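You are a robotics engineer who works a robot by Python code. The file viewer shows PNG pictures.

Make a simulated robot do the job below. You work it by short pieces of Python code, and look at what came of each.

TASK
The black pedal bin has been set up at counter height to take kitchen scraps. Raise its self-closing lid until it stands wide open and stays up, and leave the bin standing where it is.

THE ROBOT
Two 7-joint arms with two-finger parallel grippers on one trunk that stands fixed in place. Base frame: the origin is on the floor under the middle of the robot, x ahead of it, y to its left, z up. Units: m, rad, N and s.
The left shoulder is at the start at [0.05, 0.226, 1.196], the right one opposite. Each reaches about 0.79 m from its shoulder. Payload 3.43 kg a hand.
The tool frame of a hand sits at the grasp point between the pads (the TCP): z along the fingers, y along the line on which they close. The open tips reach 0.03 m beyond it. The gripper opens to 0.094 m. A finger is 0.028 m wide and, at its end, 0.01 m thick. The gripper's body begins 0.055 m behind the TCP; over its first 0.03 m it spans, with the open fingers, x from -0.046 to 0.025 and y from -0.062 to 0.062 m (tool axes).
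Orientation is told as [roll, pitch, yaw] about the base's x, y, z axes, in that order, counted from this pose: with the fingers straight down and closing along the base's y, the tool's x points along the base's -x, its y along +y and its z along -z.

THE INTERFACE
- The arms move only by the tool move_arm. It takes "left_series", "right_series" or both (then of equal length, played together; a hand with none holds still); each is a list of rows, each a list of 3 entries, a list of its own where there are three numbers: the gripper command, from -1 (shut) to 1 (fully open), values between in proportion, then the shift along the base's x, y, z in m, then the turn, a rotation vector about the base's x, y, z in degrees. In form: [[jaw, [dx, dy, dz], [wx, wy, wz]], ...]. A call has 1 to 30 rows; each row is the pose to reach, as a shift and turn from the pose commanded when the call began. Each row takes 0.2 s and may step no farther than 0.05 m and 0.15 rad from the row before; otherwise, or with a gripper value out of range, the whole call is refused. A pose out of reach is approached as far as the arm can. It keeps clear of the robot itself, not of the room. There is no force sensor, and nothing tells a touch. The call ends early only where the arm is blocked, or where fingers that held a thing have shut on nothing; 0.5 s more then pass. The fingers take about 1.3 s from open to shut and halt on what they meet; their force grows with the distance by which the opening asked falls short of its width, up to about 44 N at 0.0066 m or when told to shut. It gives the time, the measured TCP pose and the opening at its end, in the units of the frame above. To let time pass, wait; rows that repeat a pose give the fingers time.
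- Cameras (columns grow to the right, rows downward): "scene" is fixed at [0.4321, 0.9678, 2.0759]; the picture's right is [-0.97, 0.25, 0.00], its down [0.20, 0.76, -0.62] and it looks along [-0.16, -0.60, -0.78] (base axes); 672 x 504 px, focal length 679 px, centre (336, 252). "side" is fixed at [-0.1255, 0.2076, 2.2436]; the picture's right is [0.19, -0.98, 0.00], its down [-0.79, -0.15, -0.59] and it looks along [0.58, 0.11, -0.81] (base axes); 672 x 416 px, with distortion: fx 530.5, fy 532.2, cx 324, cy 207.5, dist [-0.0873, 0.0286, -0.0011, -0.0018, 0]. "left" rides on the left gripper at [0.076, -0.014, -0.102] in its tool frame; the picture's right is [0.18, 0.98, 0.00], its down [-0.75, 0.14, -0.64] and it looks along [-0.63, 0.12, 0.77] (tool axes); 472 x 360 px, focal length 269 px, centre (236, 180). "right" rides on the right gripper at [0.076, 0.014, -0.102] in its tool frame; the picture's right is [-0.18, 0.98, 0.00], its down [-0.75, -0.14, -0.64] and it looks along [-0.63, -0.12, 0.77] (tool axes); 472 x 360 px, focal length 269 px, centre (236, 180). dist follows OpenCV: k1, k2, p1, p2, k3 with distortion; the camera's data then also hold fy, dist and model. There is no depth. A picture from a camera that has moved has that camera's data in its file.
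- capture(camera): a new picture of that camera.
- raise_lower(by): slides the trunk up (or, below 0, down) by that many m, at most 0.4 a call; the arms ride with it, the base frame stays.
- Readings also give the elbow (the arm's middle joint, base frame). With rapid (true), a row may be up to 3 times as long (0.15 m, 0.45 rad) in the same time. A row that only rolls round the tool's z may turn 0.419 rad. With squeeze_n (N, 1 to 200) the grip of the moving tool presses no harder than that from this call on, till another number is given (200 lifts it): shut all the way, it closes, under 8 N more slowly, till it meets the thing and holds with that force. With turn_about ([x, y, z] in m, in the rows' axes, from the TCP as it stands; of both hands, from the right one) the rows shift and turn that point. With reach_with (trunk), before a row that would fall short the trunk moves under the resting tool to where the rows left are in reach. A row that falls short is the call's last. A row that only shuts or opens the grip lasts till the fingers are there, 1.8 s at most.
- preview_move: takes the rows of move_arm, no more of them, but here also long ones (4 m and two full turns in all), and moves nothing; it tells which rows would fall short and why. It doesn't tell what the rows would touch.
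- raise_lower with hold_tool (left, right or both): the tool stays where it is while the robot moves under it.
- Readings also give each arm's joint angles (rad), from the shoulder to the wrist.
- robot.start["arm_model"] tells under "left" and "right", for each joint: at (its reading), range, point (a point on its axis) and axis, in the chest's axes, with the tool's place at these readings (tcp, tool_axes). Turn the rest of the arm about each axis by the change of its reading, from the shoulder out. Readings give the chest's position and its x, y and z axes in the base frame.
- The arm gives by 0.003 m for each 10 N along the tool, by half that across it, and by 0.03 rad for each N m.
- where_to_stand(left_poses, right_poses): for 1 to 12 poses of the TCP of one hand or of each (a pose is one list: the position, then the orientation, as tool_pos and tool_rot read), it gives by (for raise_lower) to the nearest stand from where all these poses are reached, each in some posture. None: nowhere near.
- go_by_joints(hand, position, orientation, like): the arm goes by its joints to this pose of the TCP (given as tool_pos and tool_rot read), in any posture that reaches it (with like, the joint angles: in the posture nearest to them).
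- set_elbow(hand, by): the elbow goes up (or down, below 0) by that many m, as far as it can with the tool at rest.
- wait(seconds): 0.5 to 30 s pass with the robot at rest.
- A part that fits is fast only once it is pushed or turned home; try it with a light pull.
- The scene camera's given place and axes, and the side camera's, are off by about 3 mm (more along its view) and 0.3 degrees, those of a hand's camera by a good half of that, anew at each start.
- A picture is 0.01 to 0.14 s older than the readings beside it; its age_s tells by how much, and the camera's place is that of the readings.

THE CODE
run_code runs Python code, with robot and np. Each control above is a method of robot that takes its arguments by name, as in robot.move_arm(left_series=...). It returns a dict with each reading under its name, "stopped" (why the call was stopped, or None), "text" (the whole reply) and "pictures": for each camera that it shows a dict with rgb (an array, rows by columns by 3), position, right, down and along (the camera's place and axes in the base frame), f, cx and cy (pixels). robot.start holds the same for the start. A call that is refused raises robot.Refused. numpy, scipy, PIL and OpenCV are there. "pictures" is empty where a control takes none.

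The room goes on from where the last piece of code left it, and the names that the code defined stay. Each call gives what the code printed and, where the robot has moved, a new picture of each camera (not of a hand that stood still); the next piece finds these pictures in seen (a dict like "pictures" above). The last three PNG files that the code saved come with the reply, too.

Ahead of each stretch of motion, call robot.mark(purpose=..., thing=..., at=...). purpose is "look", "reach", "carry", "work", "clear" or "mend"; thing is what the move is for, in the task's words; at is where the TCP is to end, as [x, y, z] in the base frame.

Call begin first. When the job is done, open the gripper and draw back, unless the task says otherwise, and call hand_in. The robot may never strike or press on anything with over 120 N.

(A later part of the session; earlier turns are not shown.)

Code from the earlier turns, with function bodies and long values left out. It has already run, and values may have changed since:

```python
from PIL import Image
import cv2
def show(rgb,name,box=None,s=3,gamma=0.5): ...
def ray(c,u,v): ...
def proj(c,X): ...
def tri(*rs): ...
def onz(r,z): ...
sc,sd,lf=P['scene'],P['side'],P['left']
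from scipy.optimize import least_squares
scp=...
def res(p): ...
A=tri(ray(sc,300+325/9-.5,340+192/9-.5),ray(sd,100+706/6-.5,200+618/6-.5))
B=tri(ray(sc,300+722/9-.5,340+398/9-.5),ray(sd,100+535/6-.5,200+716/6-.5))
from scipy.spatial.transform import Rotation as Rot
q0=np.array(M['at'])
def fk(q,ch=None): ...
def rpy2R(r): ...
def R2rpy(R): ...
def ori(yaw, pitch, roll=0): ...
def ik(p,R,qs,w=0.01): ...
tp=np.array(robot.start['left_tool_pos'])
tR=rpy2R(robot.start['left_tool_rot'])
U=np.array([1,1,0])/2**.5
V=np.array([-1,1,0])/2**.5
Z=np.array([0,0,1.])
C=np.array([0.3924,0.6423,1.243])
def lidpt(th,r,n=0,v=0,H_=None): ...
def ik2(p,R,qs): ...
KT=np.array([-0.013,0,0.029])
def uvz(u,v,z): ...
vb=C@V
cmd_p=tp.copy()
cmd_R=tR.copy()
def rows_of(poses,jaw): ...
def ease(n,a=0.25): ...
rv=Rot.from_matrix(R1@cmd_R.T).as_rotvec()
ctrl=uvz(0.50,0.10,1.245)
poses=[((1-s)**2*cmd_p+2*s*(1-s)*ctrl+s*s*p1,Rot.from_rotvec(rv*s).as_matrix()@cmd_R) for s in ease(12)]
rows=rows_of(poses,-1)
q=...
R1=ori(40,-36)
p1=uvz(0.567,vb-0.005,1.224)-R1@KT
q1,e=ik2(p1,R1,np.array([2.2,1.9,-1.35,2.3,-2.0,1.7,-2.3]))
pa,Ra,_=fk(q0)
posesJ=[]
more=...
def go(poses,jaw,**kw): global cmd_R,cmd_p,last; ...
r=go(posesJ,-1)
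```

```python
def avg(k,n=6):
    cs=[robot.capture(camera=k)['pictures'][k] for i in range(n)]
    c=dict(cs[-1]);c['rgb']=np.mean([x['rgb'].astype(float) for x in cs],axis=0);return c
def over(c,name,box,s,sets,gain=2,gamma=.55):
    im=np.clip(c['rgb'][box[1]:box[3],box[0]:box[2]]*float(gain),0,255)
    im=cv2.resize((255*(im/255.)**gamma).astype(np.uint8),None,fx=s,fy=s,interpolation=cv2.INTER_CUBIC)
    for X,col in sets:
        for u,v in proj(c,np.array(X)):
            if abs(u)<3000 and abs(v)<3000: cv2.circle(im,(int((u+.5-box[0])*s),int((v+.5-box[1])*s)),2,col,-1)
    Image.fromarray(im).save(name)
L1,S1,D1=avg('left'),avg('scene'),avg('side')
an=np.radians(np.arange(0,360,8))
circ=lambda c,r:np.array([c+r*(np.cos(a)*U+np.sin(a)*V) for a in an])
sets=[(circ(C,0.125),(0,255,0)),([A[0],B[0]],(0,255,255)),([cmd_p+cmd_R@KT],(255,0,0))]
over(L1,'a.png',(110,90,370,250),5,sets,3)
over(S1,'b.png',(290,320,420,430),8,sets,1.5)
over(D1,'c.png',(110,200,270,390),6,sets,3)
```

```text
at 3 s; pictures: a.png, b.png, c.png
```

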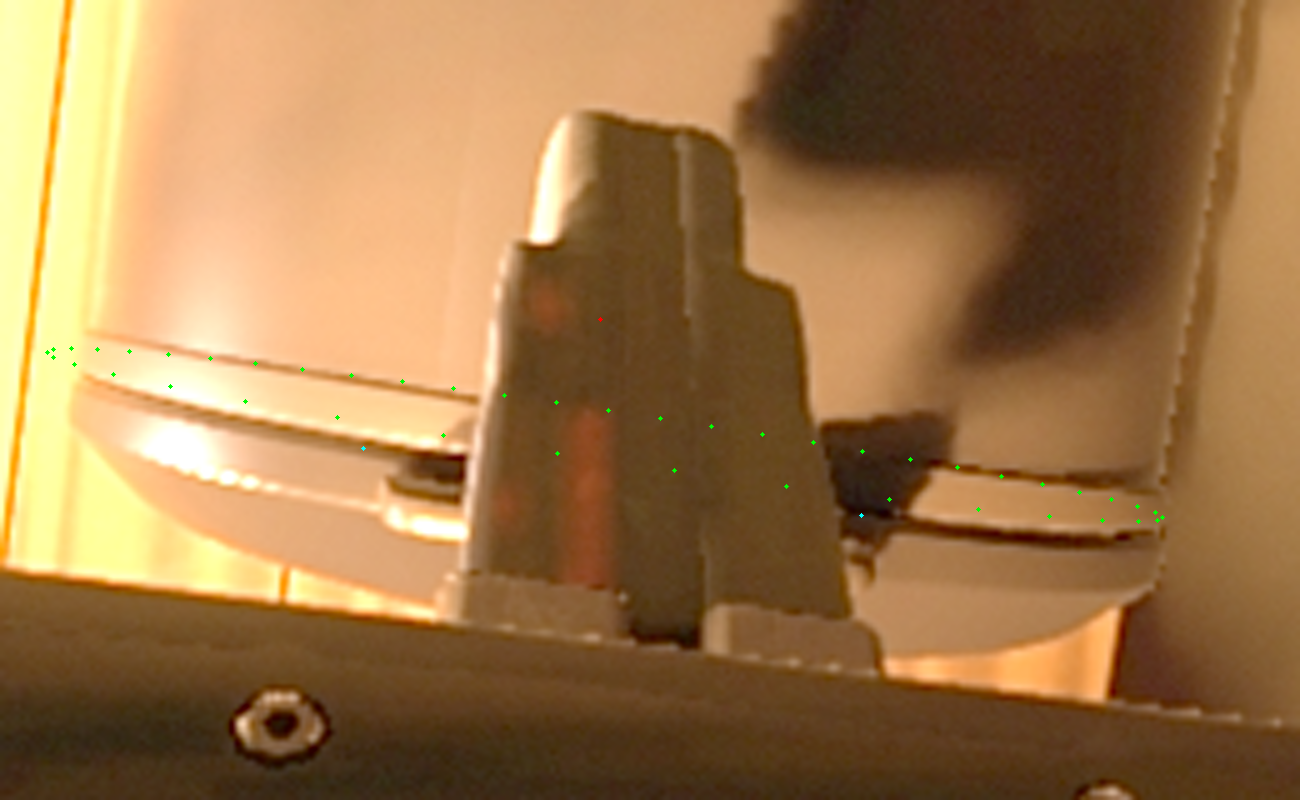

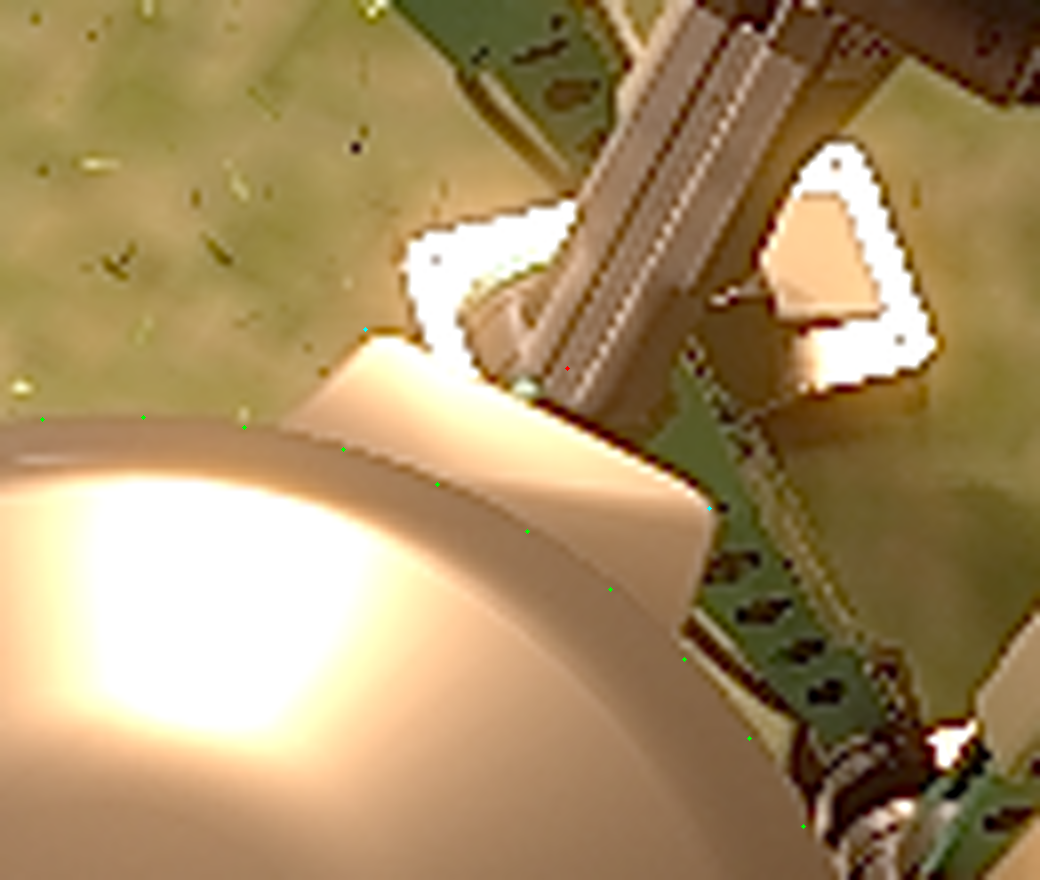

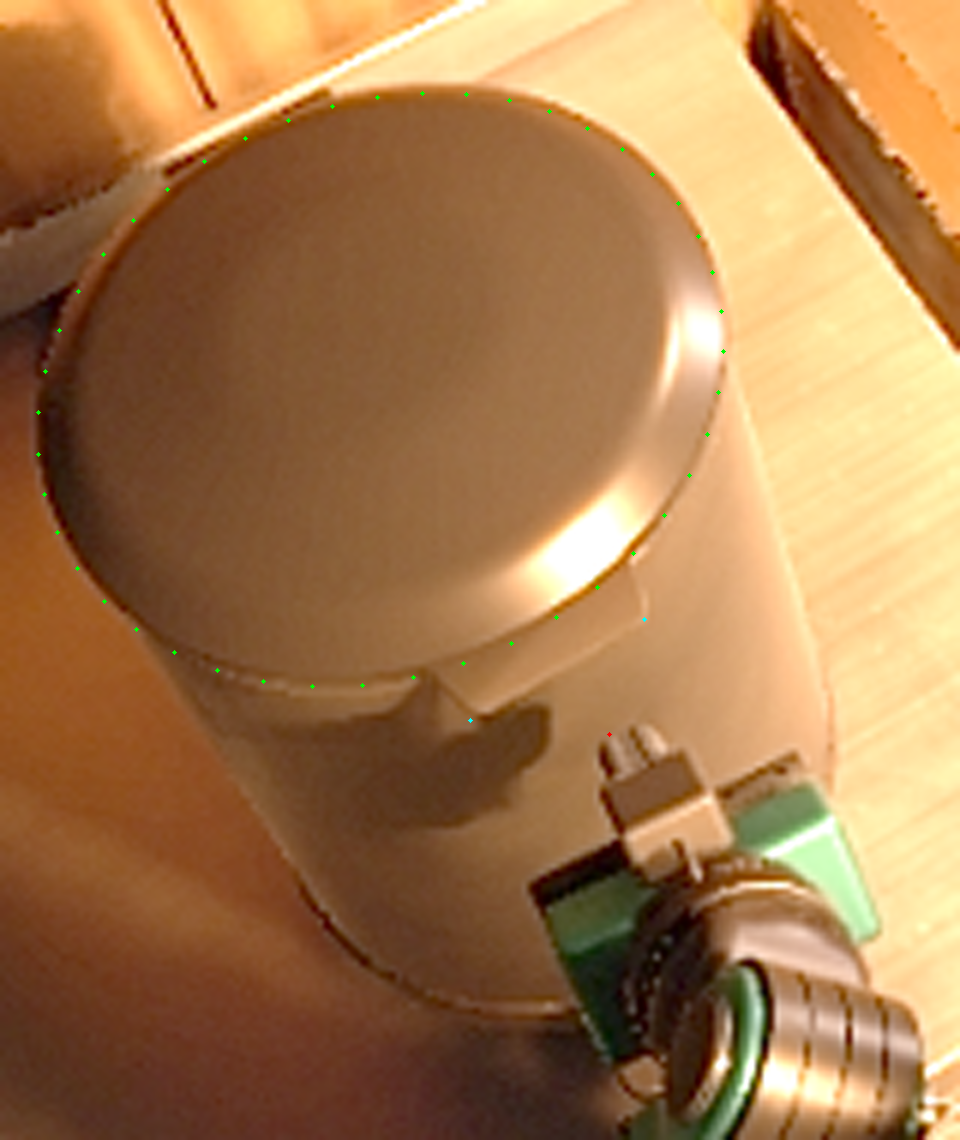

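```python
px=lambda box,s,x,y:(box[0]+(x+.5)/s-.5,box[1]+(y+.5)/s-.5)
l=lambda x,y:ray(L1,*px((110,90),5,x,y));s_=lambda x,y:ray(S1,*px((290,320),8,x,y));d_=lambda x,y:ray(D1,*px((110,200),6,x,y))
UVZ=np.array([U,V,Z])
for nm,rs in dict(A_ls=(l(385,525),s_(370,335)),A_all=(l(385,525),s_(370,335),d_(645,615)),B_ls=(l(875,590),s_(710,508)),B_all=(l(875,590),s_(710,508),d_(478,712))).items():
    X,e=tri(*rs);print(nm,(UVZ@X).round(4),e)
def res(p):
    r=[]
    for u,v in scp:
        X=onz(ray(sc,u,v),p[2]+0.008);r.append(np.hypot(X[0]-p[0],X[1]-p[1])-p[3])
    for x,y in[(72,400),(1163,560)]:
        o_,d=l(x,y);d2=d[:2]/np.linalg.norm(d[:2]);w=p[:2]-o_[:2];r.append(2*(abs(w[0]*d2[1]-w[1]*d2[0])-p[3]))
    for x,y in[(90,300),(135,0),(1160,450),(1240,30)]:
        o_,d=l(x,y);d2=d[:2]/np.linalg.norm(d[:2]);w=p[:2]-o_[:2];r.append(abs(w[0]*d2[1]-w[1]*d2[0])-p[4])
    for x,y in[(120,386),(200,405),(300,430),(400,450),(920,525),(1050,540),(1120,540)]:
        o_,d=l(x,y);w=o_[:2]-p[:2];a=d[:2]@d[:2];b=w@d[:2];t=(-b-np.sqrt(max(0,b*b-a*(w@w-p[3]**2))))/a
        r.append((o_+t*d)[2]-p[2])
    return r
o=least_squares(res,[.392,.642,1.247,.125,.12]);print(o.x,(UVZ@o.x[:3]),np.round(o.fun,4))
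for nm,(x,y) in dict(tab_under=(400,490),tab_top=(400,528)).items():
    o_,d=l(x,y);print(nm,UVZ@(o_+d*(0.59-o_@U)/(d@U)))
for x,y in[(165,168),(330,90)]:
    for z in (1.25,1.26,1.27):print('hinge',(UVZ@onz(d_(x,y),z)).round(3))
print('tip seen by side',UVZ@onz(d_(620,730),1.224),UVZ@(cmd_p+cmd_R@KT))
```

```text
A_ls [0.5938 0.1467 1.2553] [0.0004, 0.0004]
A_all [0.5889 0.1451 1.2521] [0.0033, 0.0032, 0.0039]
B_ls [0.593  0.2135 1.2546] [0.0011, 0.0011]
B_all [0.5879 0.2106 1.2512] [0.0039, 0.0034, 0.0043]
[0.39243436 0.64798541 1.24648863 0.12477384 0.12181738] [0.73568787 0.18070188 1.24648863] [-0.001   0.0005  0.0008  0.0005 -0.0003 -0.0005  0.0009 -0.0002 -0.0002
  0.0002  0.0022 -0.0002 -0.0009 -0.0004  0.0015  0.0001 -0.0015 -0.
 -0.0008 -0.0008 -0.      0.0003  0.0003  0.0007  0.0001]
tab_under [0.59       0.148195   1.24996213]
tab_top [0.59       0.14890235 1.25506994]
hinge [0.855 0.208 1.25 ]
hinge [0.847 0.209 1.26 ]
hinge [0.839 0.209 1.27 ]
hinge [0.853 0.14  1.25 ]
hinge [0.845 0.141 1.26 ]
hinge [0.837 0.142 1.27 ]
tip seen by side [0.56634387 0.16786077 1.224     ] [0.56700001 0.17170598 1.224     ]
at 3 s; pictures: none, as the robot has not moved
```

```python
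KT=np.array([-0.014,0,0.030]);vb=0.179
C=uvz(0.7345,vb,1.2465);H=uvz(0.861,vb,1.2465)
k0=cmd_p+cmd_R@KT;k1=uvz(0.604,vb,1.235)
poses=[]
for s in ease(5,0.35):
    R=ori(40+3*s,-36+11*s);poses.append((k0+(k1-k0)*s-R@KT,R))
pv=robot.preview_move(left_series=rows_of(poses,-1))['text'];print(pv)
if pv.startswith('every'):
    robot.mark(purpose='reach',thing='lid of the pedal bin',at=poses[-1][0].tolist())
    go(poses,-1)
    L1,S1,D1=avg('left'),avg('scene'),avg('side')
    sets=[(circ(C,0.125),(0,255,0)),([A[0],B[0]],(0,255,255)),([cmd_p+cmd_R@KT],(255,0,0))]
    over(L1,'a.png',(90,70,390,250),4,sets,3)
    over(S1,'b.png',(290,320,420,430),8,sets,1.5)
    over(D1,'c.png',(110,200,270,390),6,sets,3)
```

```text
every row is in reach
time: 4.3
left_tool_pos: [0.2765, 0.5312, 1.2334]
left_tool_rot: [-0.004, -1.13, 0.754]
left_finger_gap: 0.0
left_joint angles: [2.168, 2.07, -1.384, 2.431, -2.185, 1.595, -2.309]
left_elbow: [-0.0576, 0.5052, 1.1249]
right_tool_pos: [0.4836, -0.2248, 1.1344]
right_tool_rot: [0.0, 0.001, 0.001]
right_finger_gap: 0.094
right_joint angles: [1.756, 0.763, -1.422, 1.567, -1.433, 1.845, -2.307]
right_elbow: [0.2775, -0.4208, 1.2432]
left joints allow a turn about the tool's z of: [0.698, -5.585]
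trunk travel left (down, up): [-0.223, 0.043]
chest position: [0.0005, 0.001, 1.1957]
chest axes: [[1.0, 0.0, 0.0], [0.0, 1.0, 0.0], [0.0, 0.0, 1.0]]
asked [0.2763 0.5311 1.235 ] [ 0.    -1.134  0.75 ]
at 4 s; pictures: scene, left, side, a.png, b.png, c.png
```

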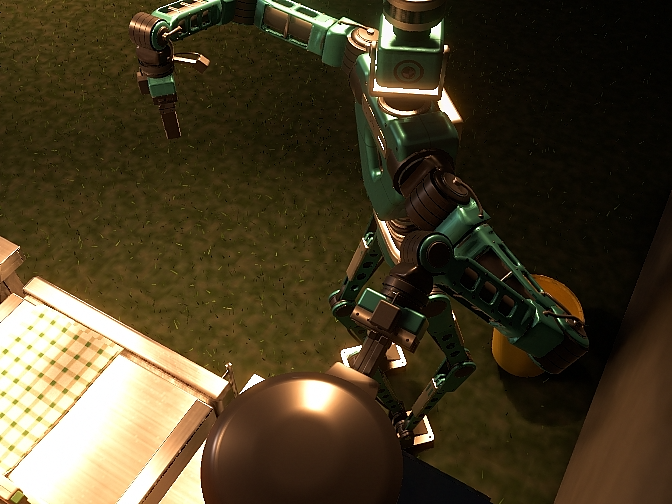

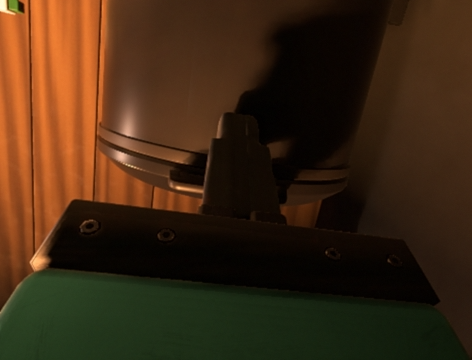

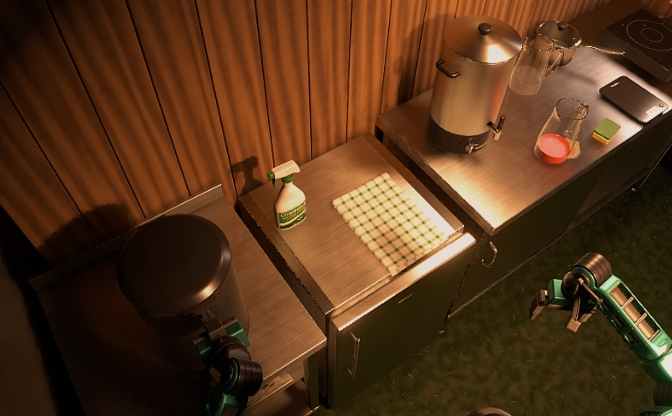

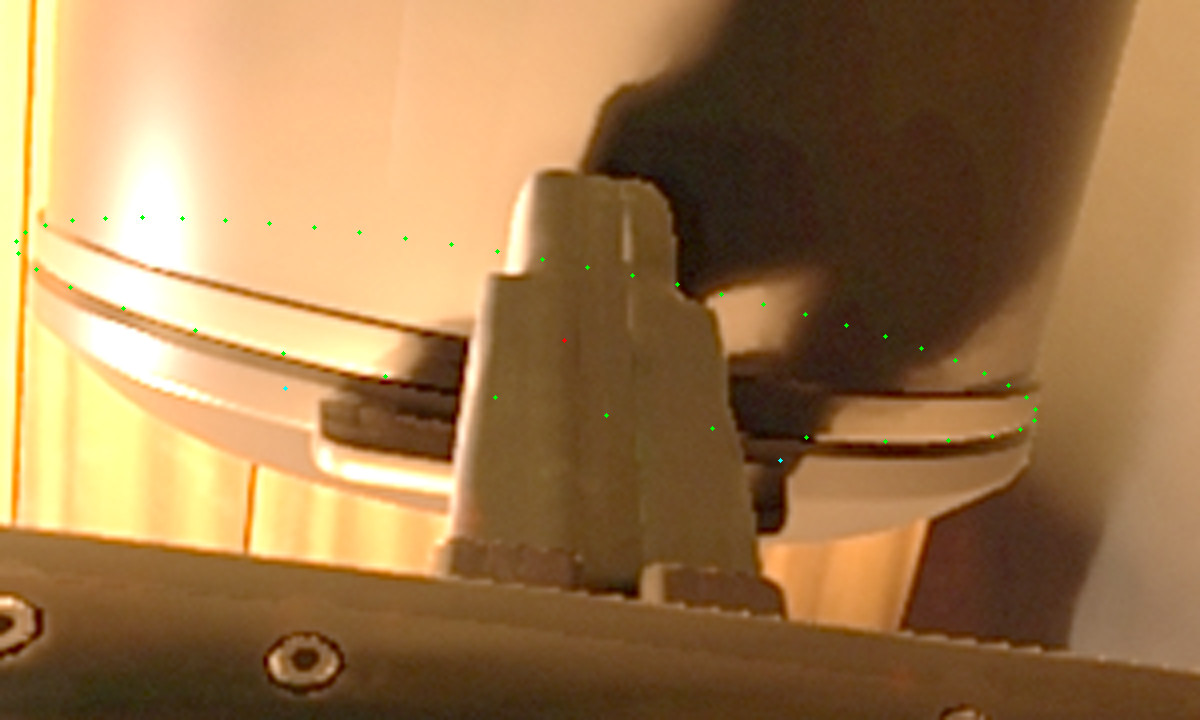

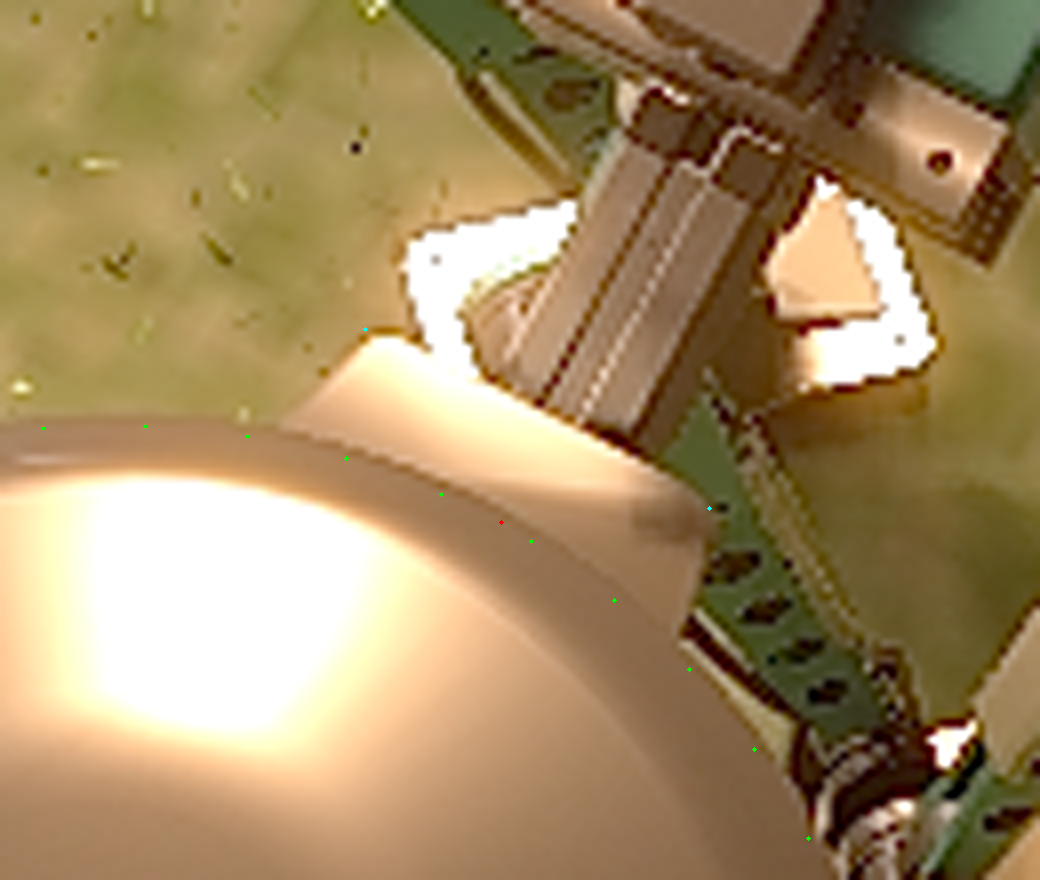

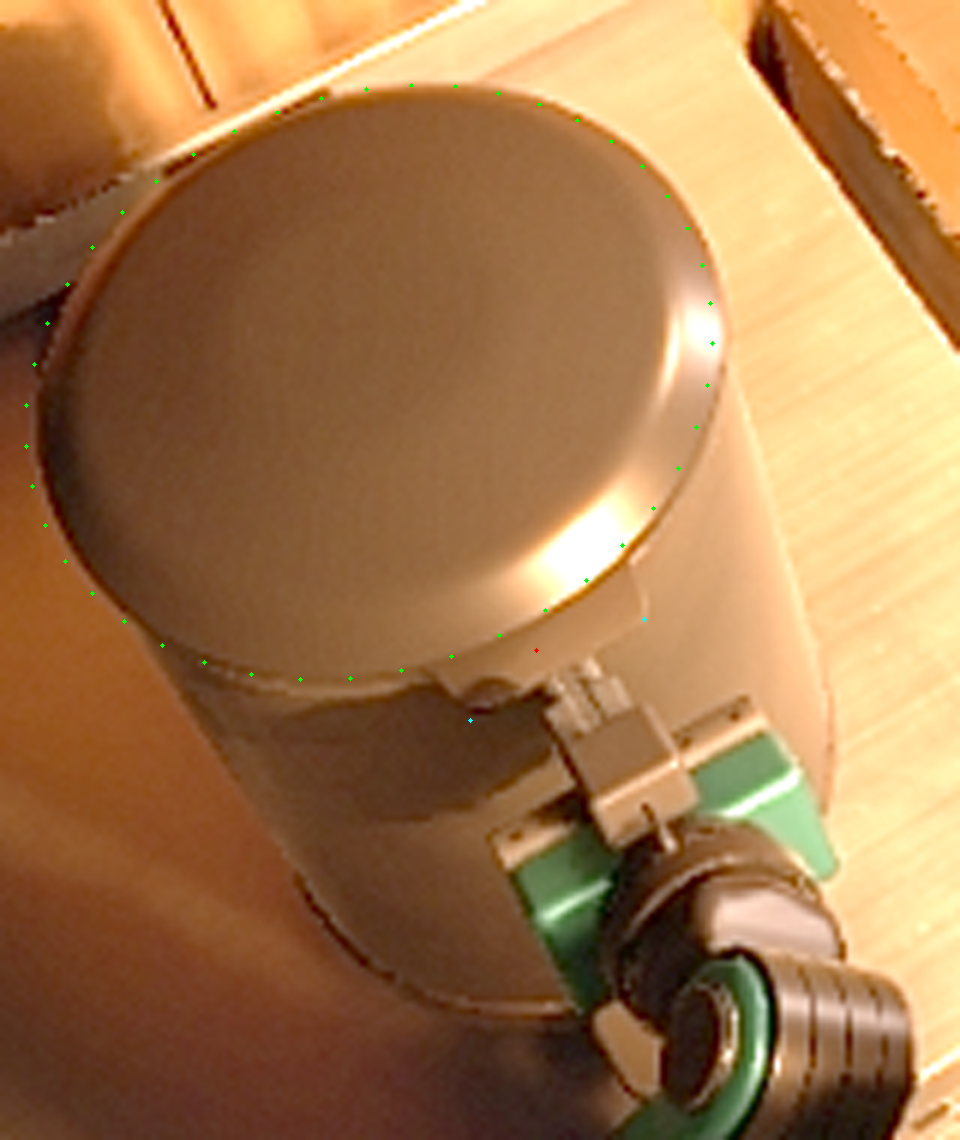

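```python
from scipy.interpolate import PchipInterpolator as PI
pit=PI([-2.6,15,35,65,90,110],[-25,-15,-7,-2,2,6]);yw=PI([-2.6,20,120],[43,45,45]);rr=PI([-2.6,10,40,120],[.2573,.257,.255,.255])
def arc(th):
    R=ori(float(yw(th)),float(pit(th)));return lidpt(th,float(rr(th)))-R@KT,R
poses=[arc(-2.6+67.6*s) for s in ease(16,0.25)]
pv=robot.preview_move(left_series=rows_of(poses+[arc(t) for t in(75,85,95,105,110)],-1))['text'];print(pv)
if pv.startswith('every'):
    robot.mark(purpose='work',thing='lid of the pedal bin',at=poses[-1][0].tolist())
    go(poses,-1)
    L2,S2,D2=avg('left'),avg('scene'),avg('side')
    def lidset(th):
        return [([lidpt(th,0.1265+0.125*np.cos(a),0,0.125*np.sin(a)) for a in an],(0,255,0)),([lidpt(th,0.269,0.006,v) for v in(-.033,.033)],(0,255,255)),([cmd_p+cmd_R@KT],(255,0,0)),(circ(C,0.125),(255,255,0))]
    over(L2,'a.png',(0,0,472,300),3,lidset(65),3)
    over(S2,'b.png',(150,280,450,504),4,lidset(65),1.5)
    over(D2,'c.png',(70,130,290,390),5,lidset(65),3)
```

```text
every row is in reach
time: 7.8
left_tool_pos: [0.3854, 0.6388, 1.4642]
left_tool_rot: [-0.013, -1.531, 0.801]
left_finger_gap: 0.0
left_joint angles: [2.164, 1.477, -1.194, 1.627, -2.499, 1.309, -2.602]
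left_elbow: [0.0861, 0.5274, 1.2275]
right_tool_pos: [0.4836, -0.2248, 1.1345]
right_tool_rot: [0.0, 0.001, 0.001]
right_finger_gap: 0.094
right_joint angles: [1.756, 0.764, -1.422, 1.569, -1.433, 1.845, -2.307]
right_elbow: [0.2775, -0.4208, 1.2432]
left joints allow a turn about the tool's z of: [0.349, -5.585]
trunk travel left (down, up): [-0.223, 0.043]
chest position: [0.0005, 0.001, 1.1959]
chest axes: [[1.0, 0.0, 0.0001], [0.0, 1.0, 0.0], [-0.0001, 0.0, 1.0]]
asked [0.3845 0.6376 1.4647] [ 0.    -1.536  0.785]
at 8 s; pictures: scene, left, side, a.png, b.png, c.png
```

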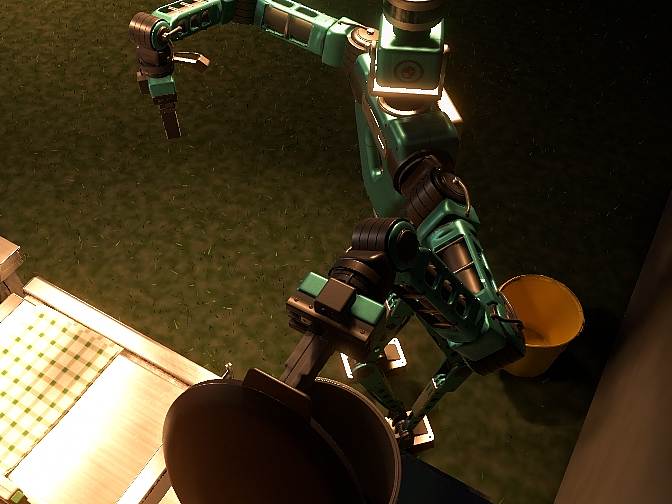

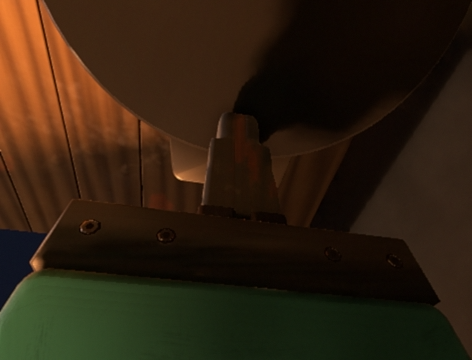

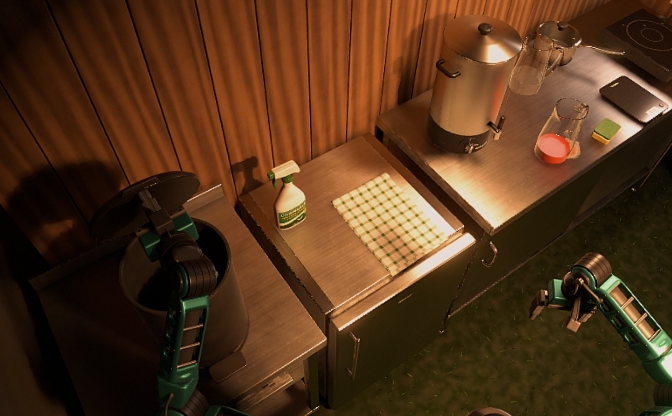

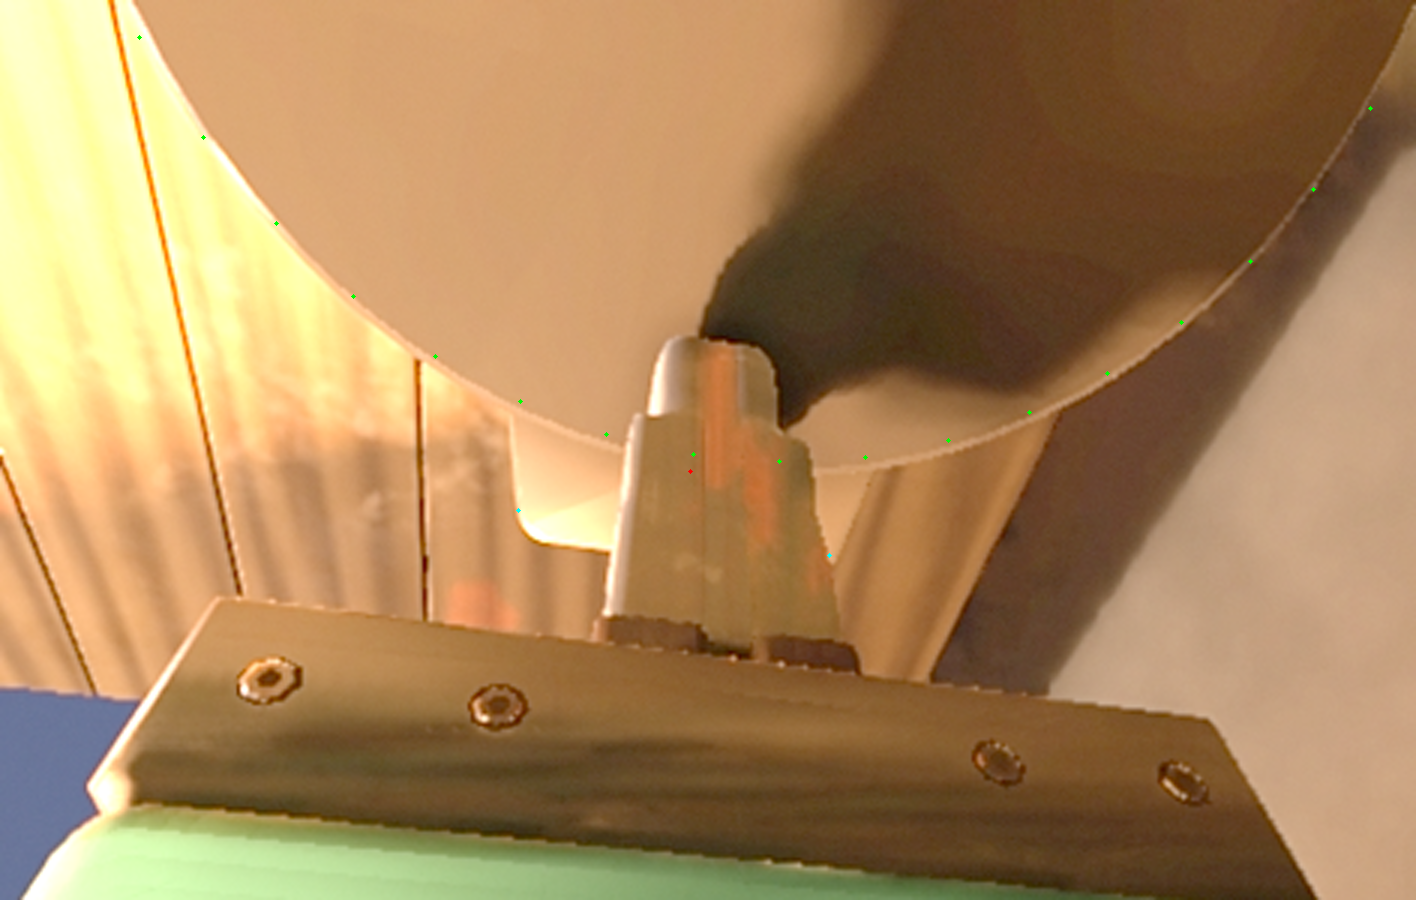

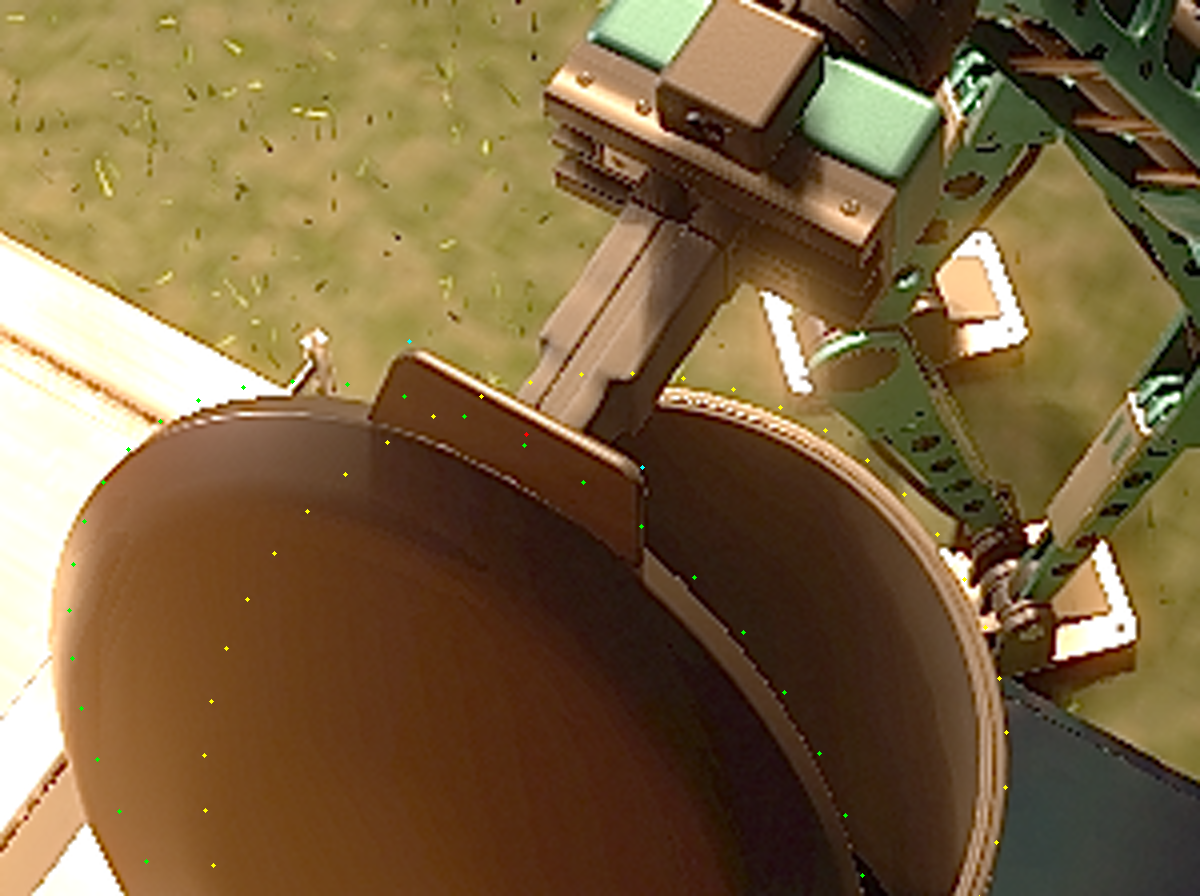

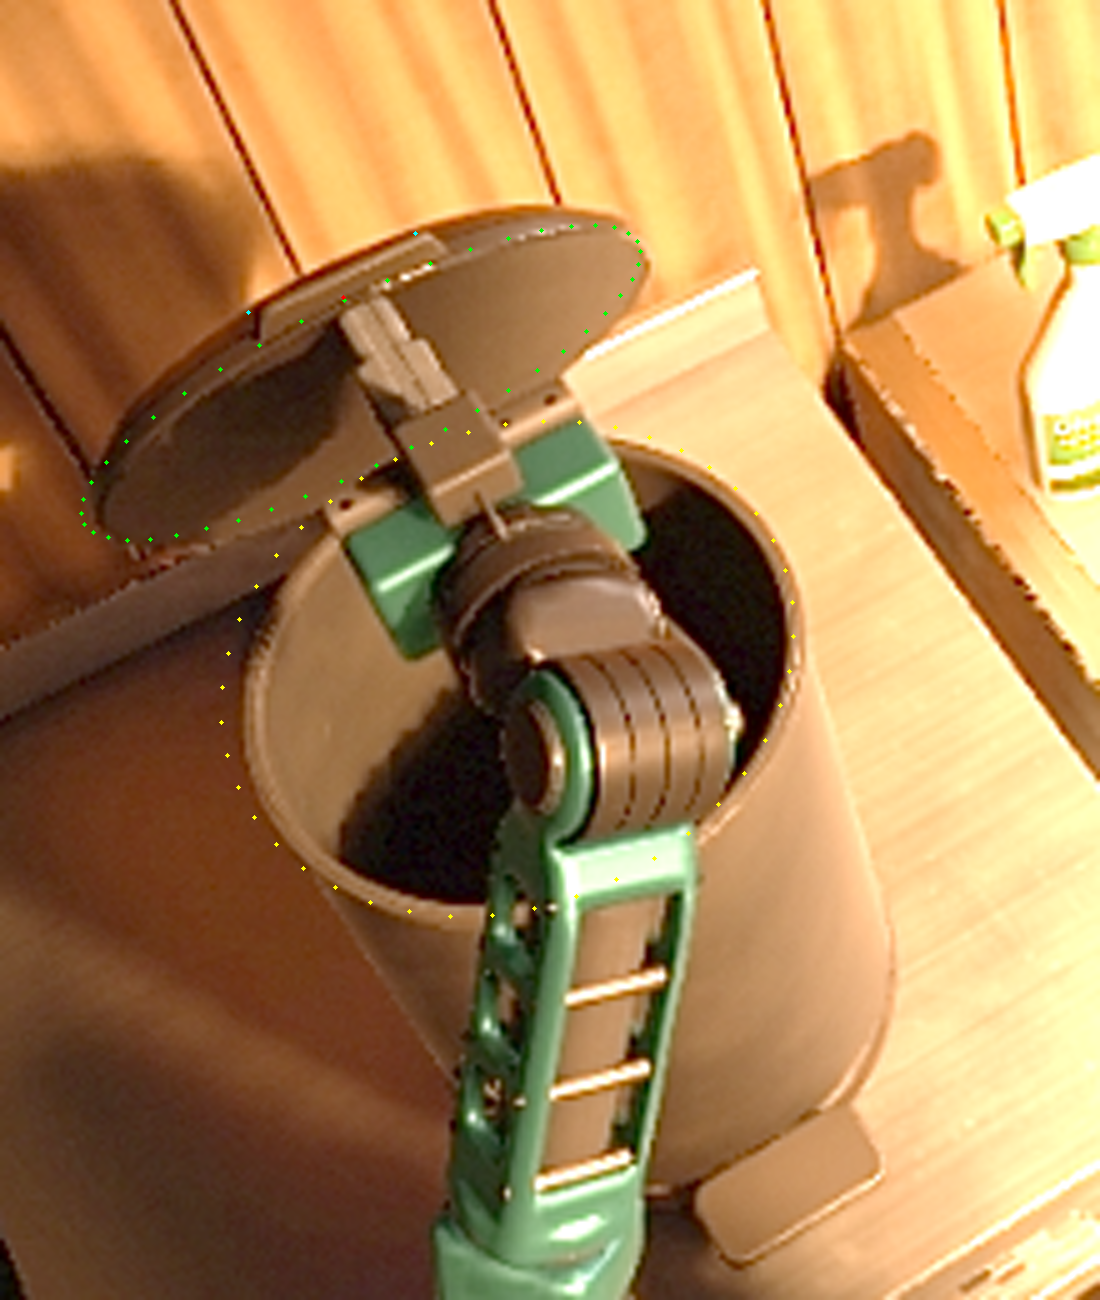

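```python
def look(th):
    global L3,S3,D3
    L3,S3,D3=avg('left'),avg('scene'),avg('side')
    over(L3,'a.png',(0,0,472,300),3,lidset(th),2)
    over(S3,'b.png',(60,280,450,504),3,lidset(th),1.5)
    over(D3,'c.png',(50,90,290,390),4,lidset(th),3)
    # shift of the bin's body against the pictures at 65 degrees
    for nm,a,b,bx in(('scene rim',S2,S3,(385,450,410,500)),('side foot',D2,D3,(208,325,255,388))):
        g=lambda c:np.sqrt(c['rgb'][bx[1]:bx[3],bx[0]:bx[2]].mean(2)).astype(np.float32)
        try: print(nm,cv2.findTransformECC(g(a),g(b),np.eye(2,3,dtype=np.float32),cv2.MOTION_TRANSLATION)[1][:,2].round(2))
        except Exception as e: print(nm,'no match')
poses=[arc(65+25*s) for s in ease(8,0.35)]
robot.mark(purpose='work',thing='lid of the pedal bin',at=poses[-1][0].tolist())
go(poses,-1);look(90)
```

```text
time: 9.9
left_tool_pos: [0.4592, 0.7146, 1.4854]
left_tool_rot: [3.076, -1.541, -2.289]
left_finger_gap: 0.0
left_joint angles: [2.117, 1.251, -1.199, 1.089, -2.546, 0.935, -2.742]
left_elbow: [0.141, 0.507, 1.2652]
right_tool_pos: [0.4836, -0.2249, 1.1345]
right_tool_rot: [0.0, 0.001, 0.001]
right_finger_gap: 0.094
right_joint angles: [1.756, 0.764, -1.422, 1.569, -1.433, 1.845, -2.307]
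right_elbow: [0.2775, -0.4208, 1.2432]
left joints allow a turn about the tool's z of: [0.349, -5.934]
trunk travel left (down, up): [-0.223, 0.043]
chest position: [0.0005, 0.001, 1.196]
chest axes: [[1.0, 0.0, 0.0001], [0.0, 1.0, 0.0], [-0.0001, 0.0, 1.0]]
asked [0.4614 0.7145 1.4865] [-3.142 -1.536 -2.356]
scene rim [-0.58 -6.91]
side foot [ 3.27 -4.08]
at 10 s; pictures: scene, left, side, a.png, b.png, c.png
```

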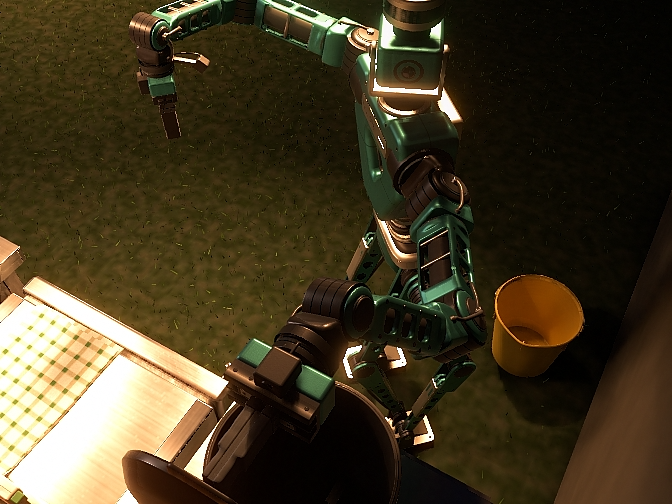

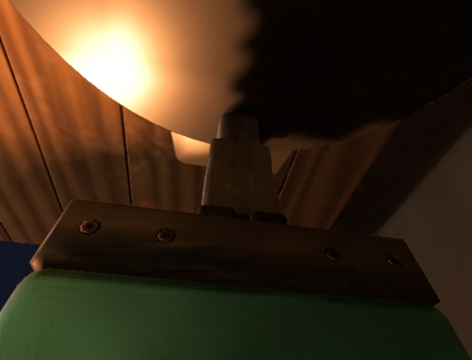

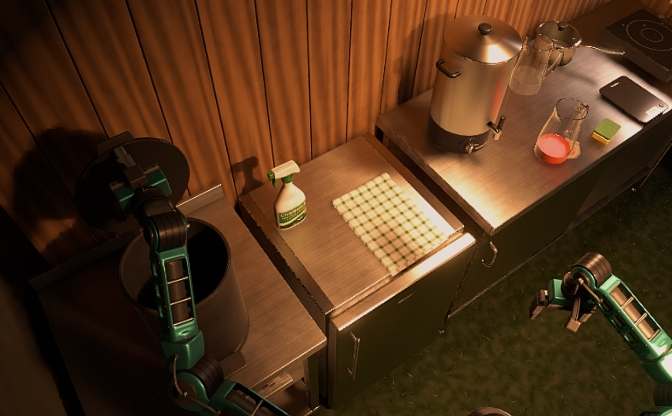

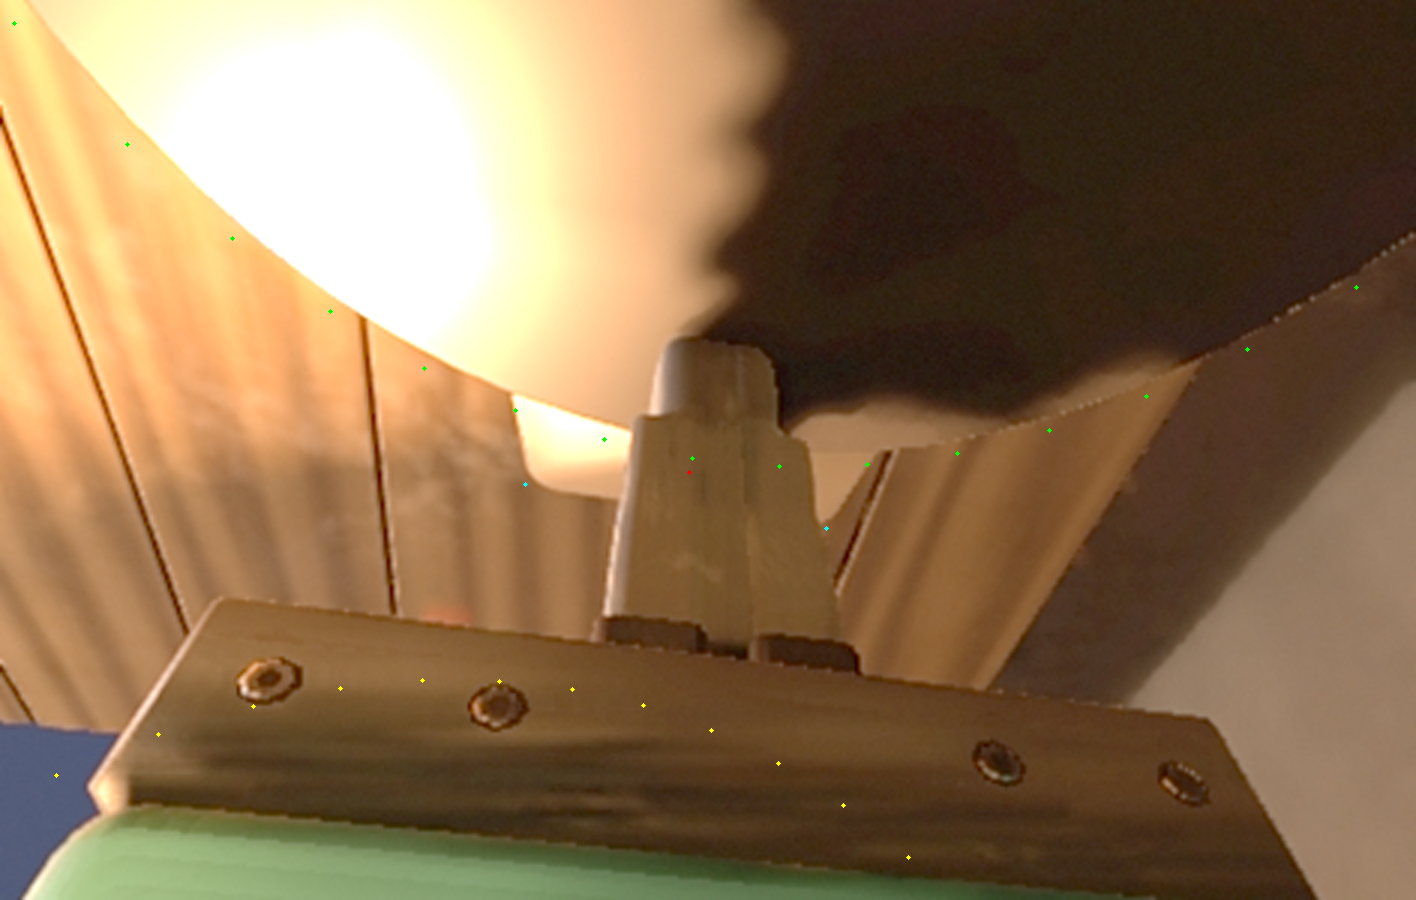

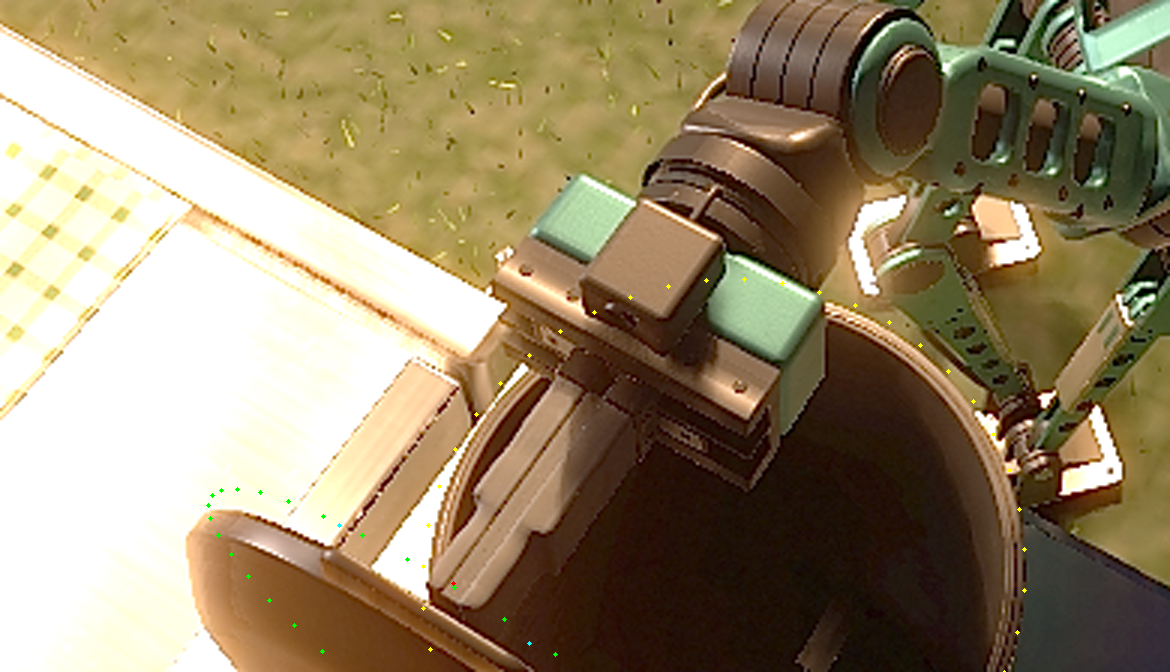

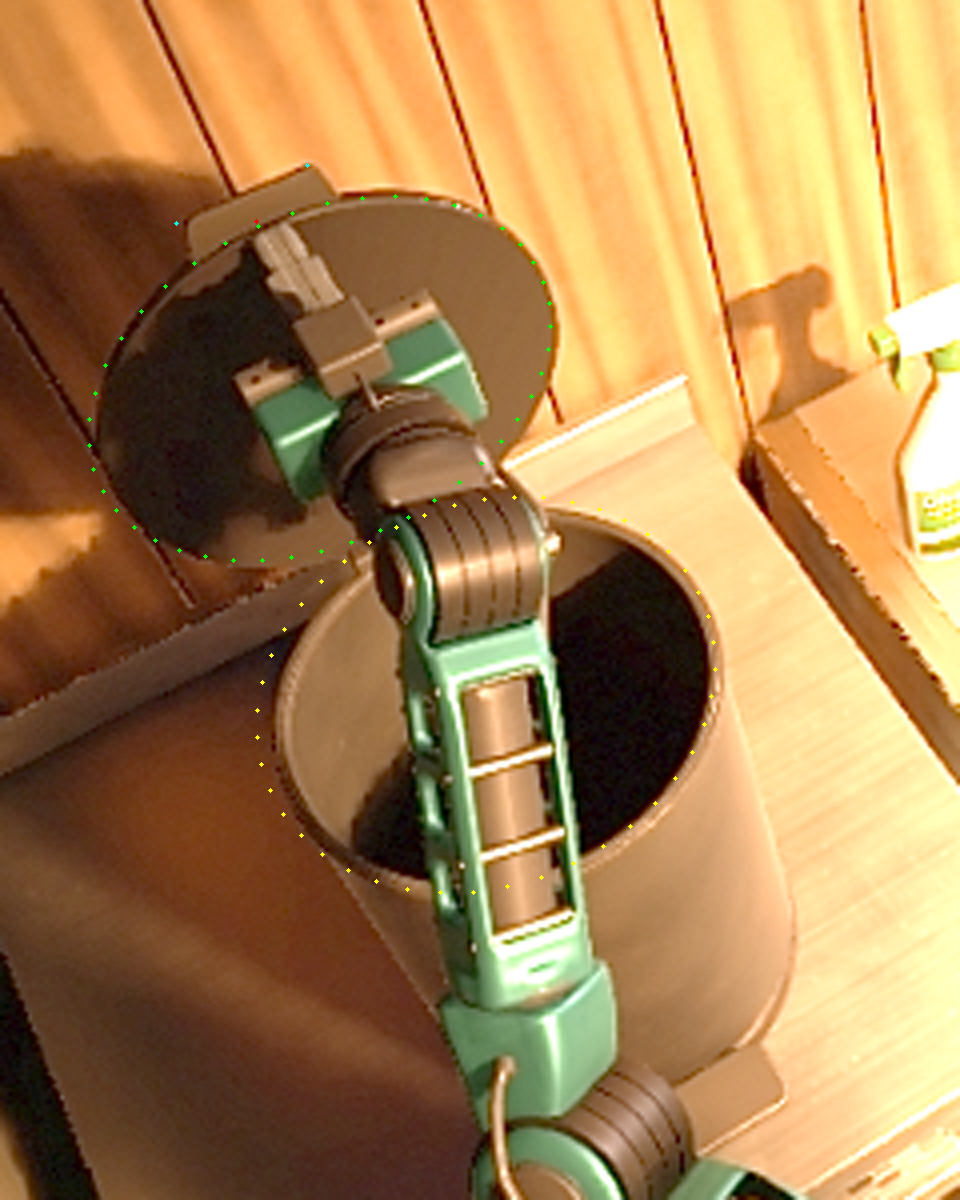

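```python
def cmp(a,b,box,s,name):
    g=lambda c:np.sqrt(c['rgb'][box[1]:box[3],box[0]:box[2]].mean(2))
    x,y=g(a),g(b);y=y*np.median(x)/np.median(y);m=np.percentile(x,97)
    im=np.clip(np.stack([x,y,y],2)/m*255,0,255).astype(np.uint8)
    Image.fromarray(cv2.resize(im,None,fx=s,fy=s,interpolation=cv2.INTER_CUBIC)).save(name)
cmp(S2,S3,(320,370,420,504),7,'a.png');cmp(D2,D3,(110,200,270,390),5,'b.png')
over(S3,'c.png',(150,430,270,504),10,[],2)
```

```text
at 10 s; pictures: a.png, b.png, c.png
```

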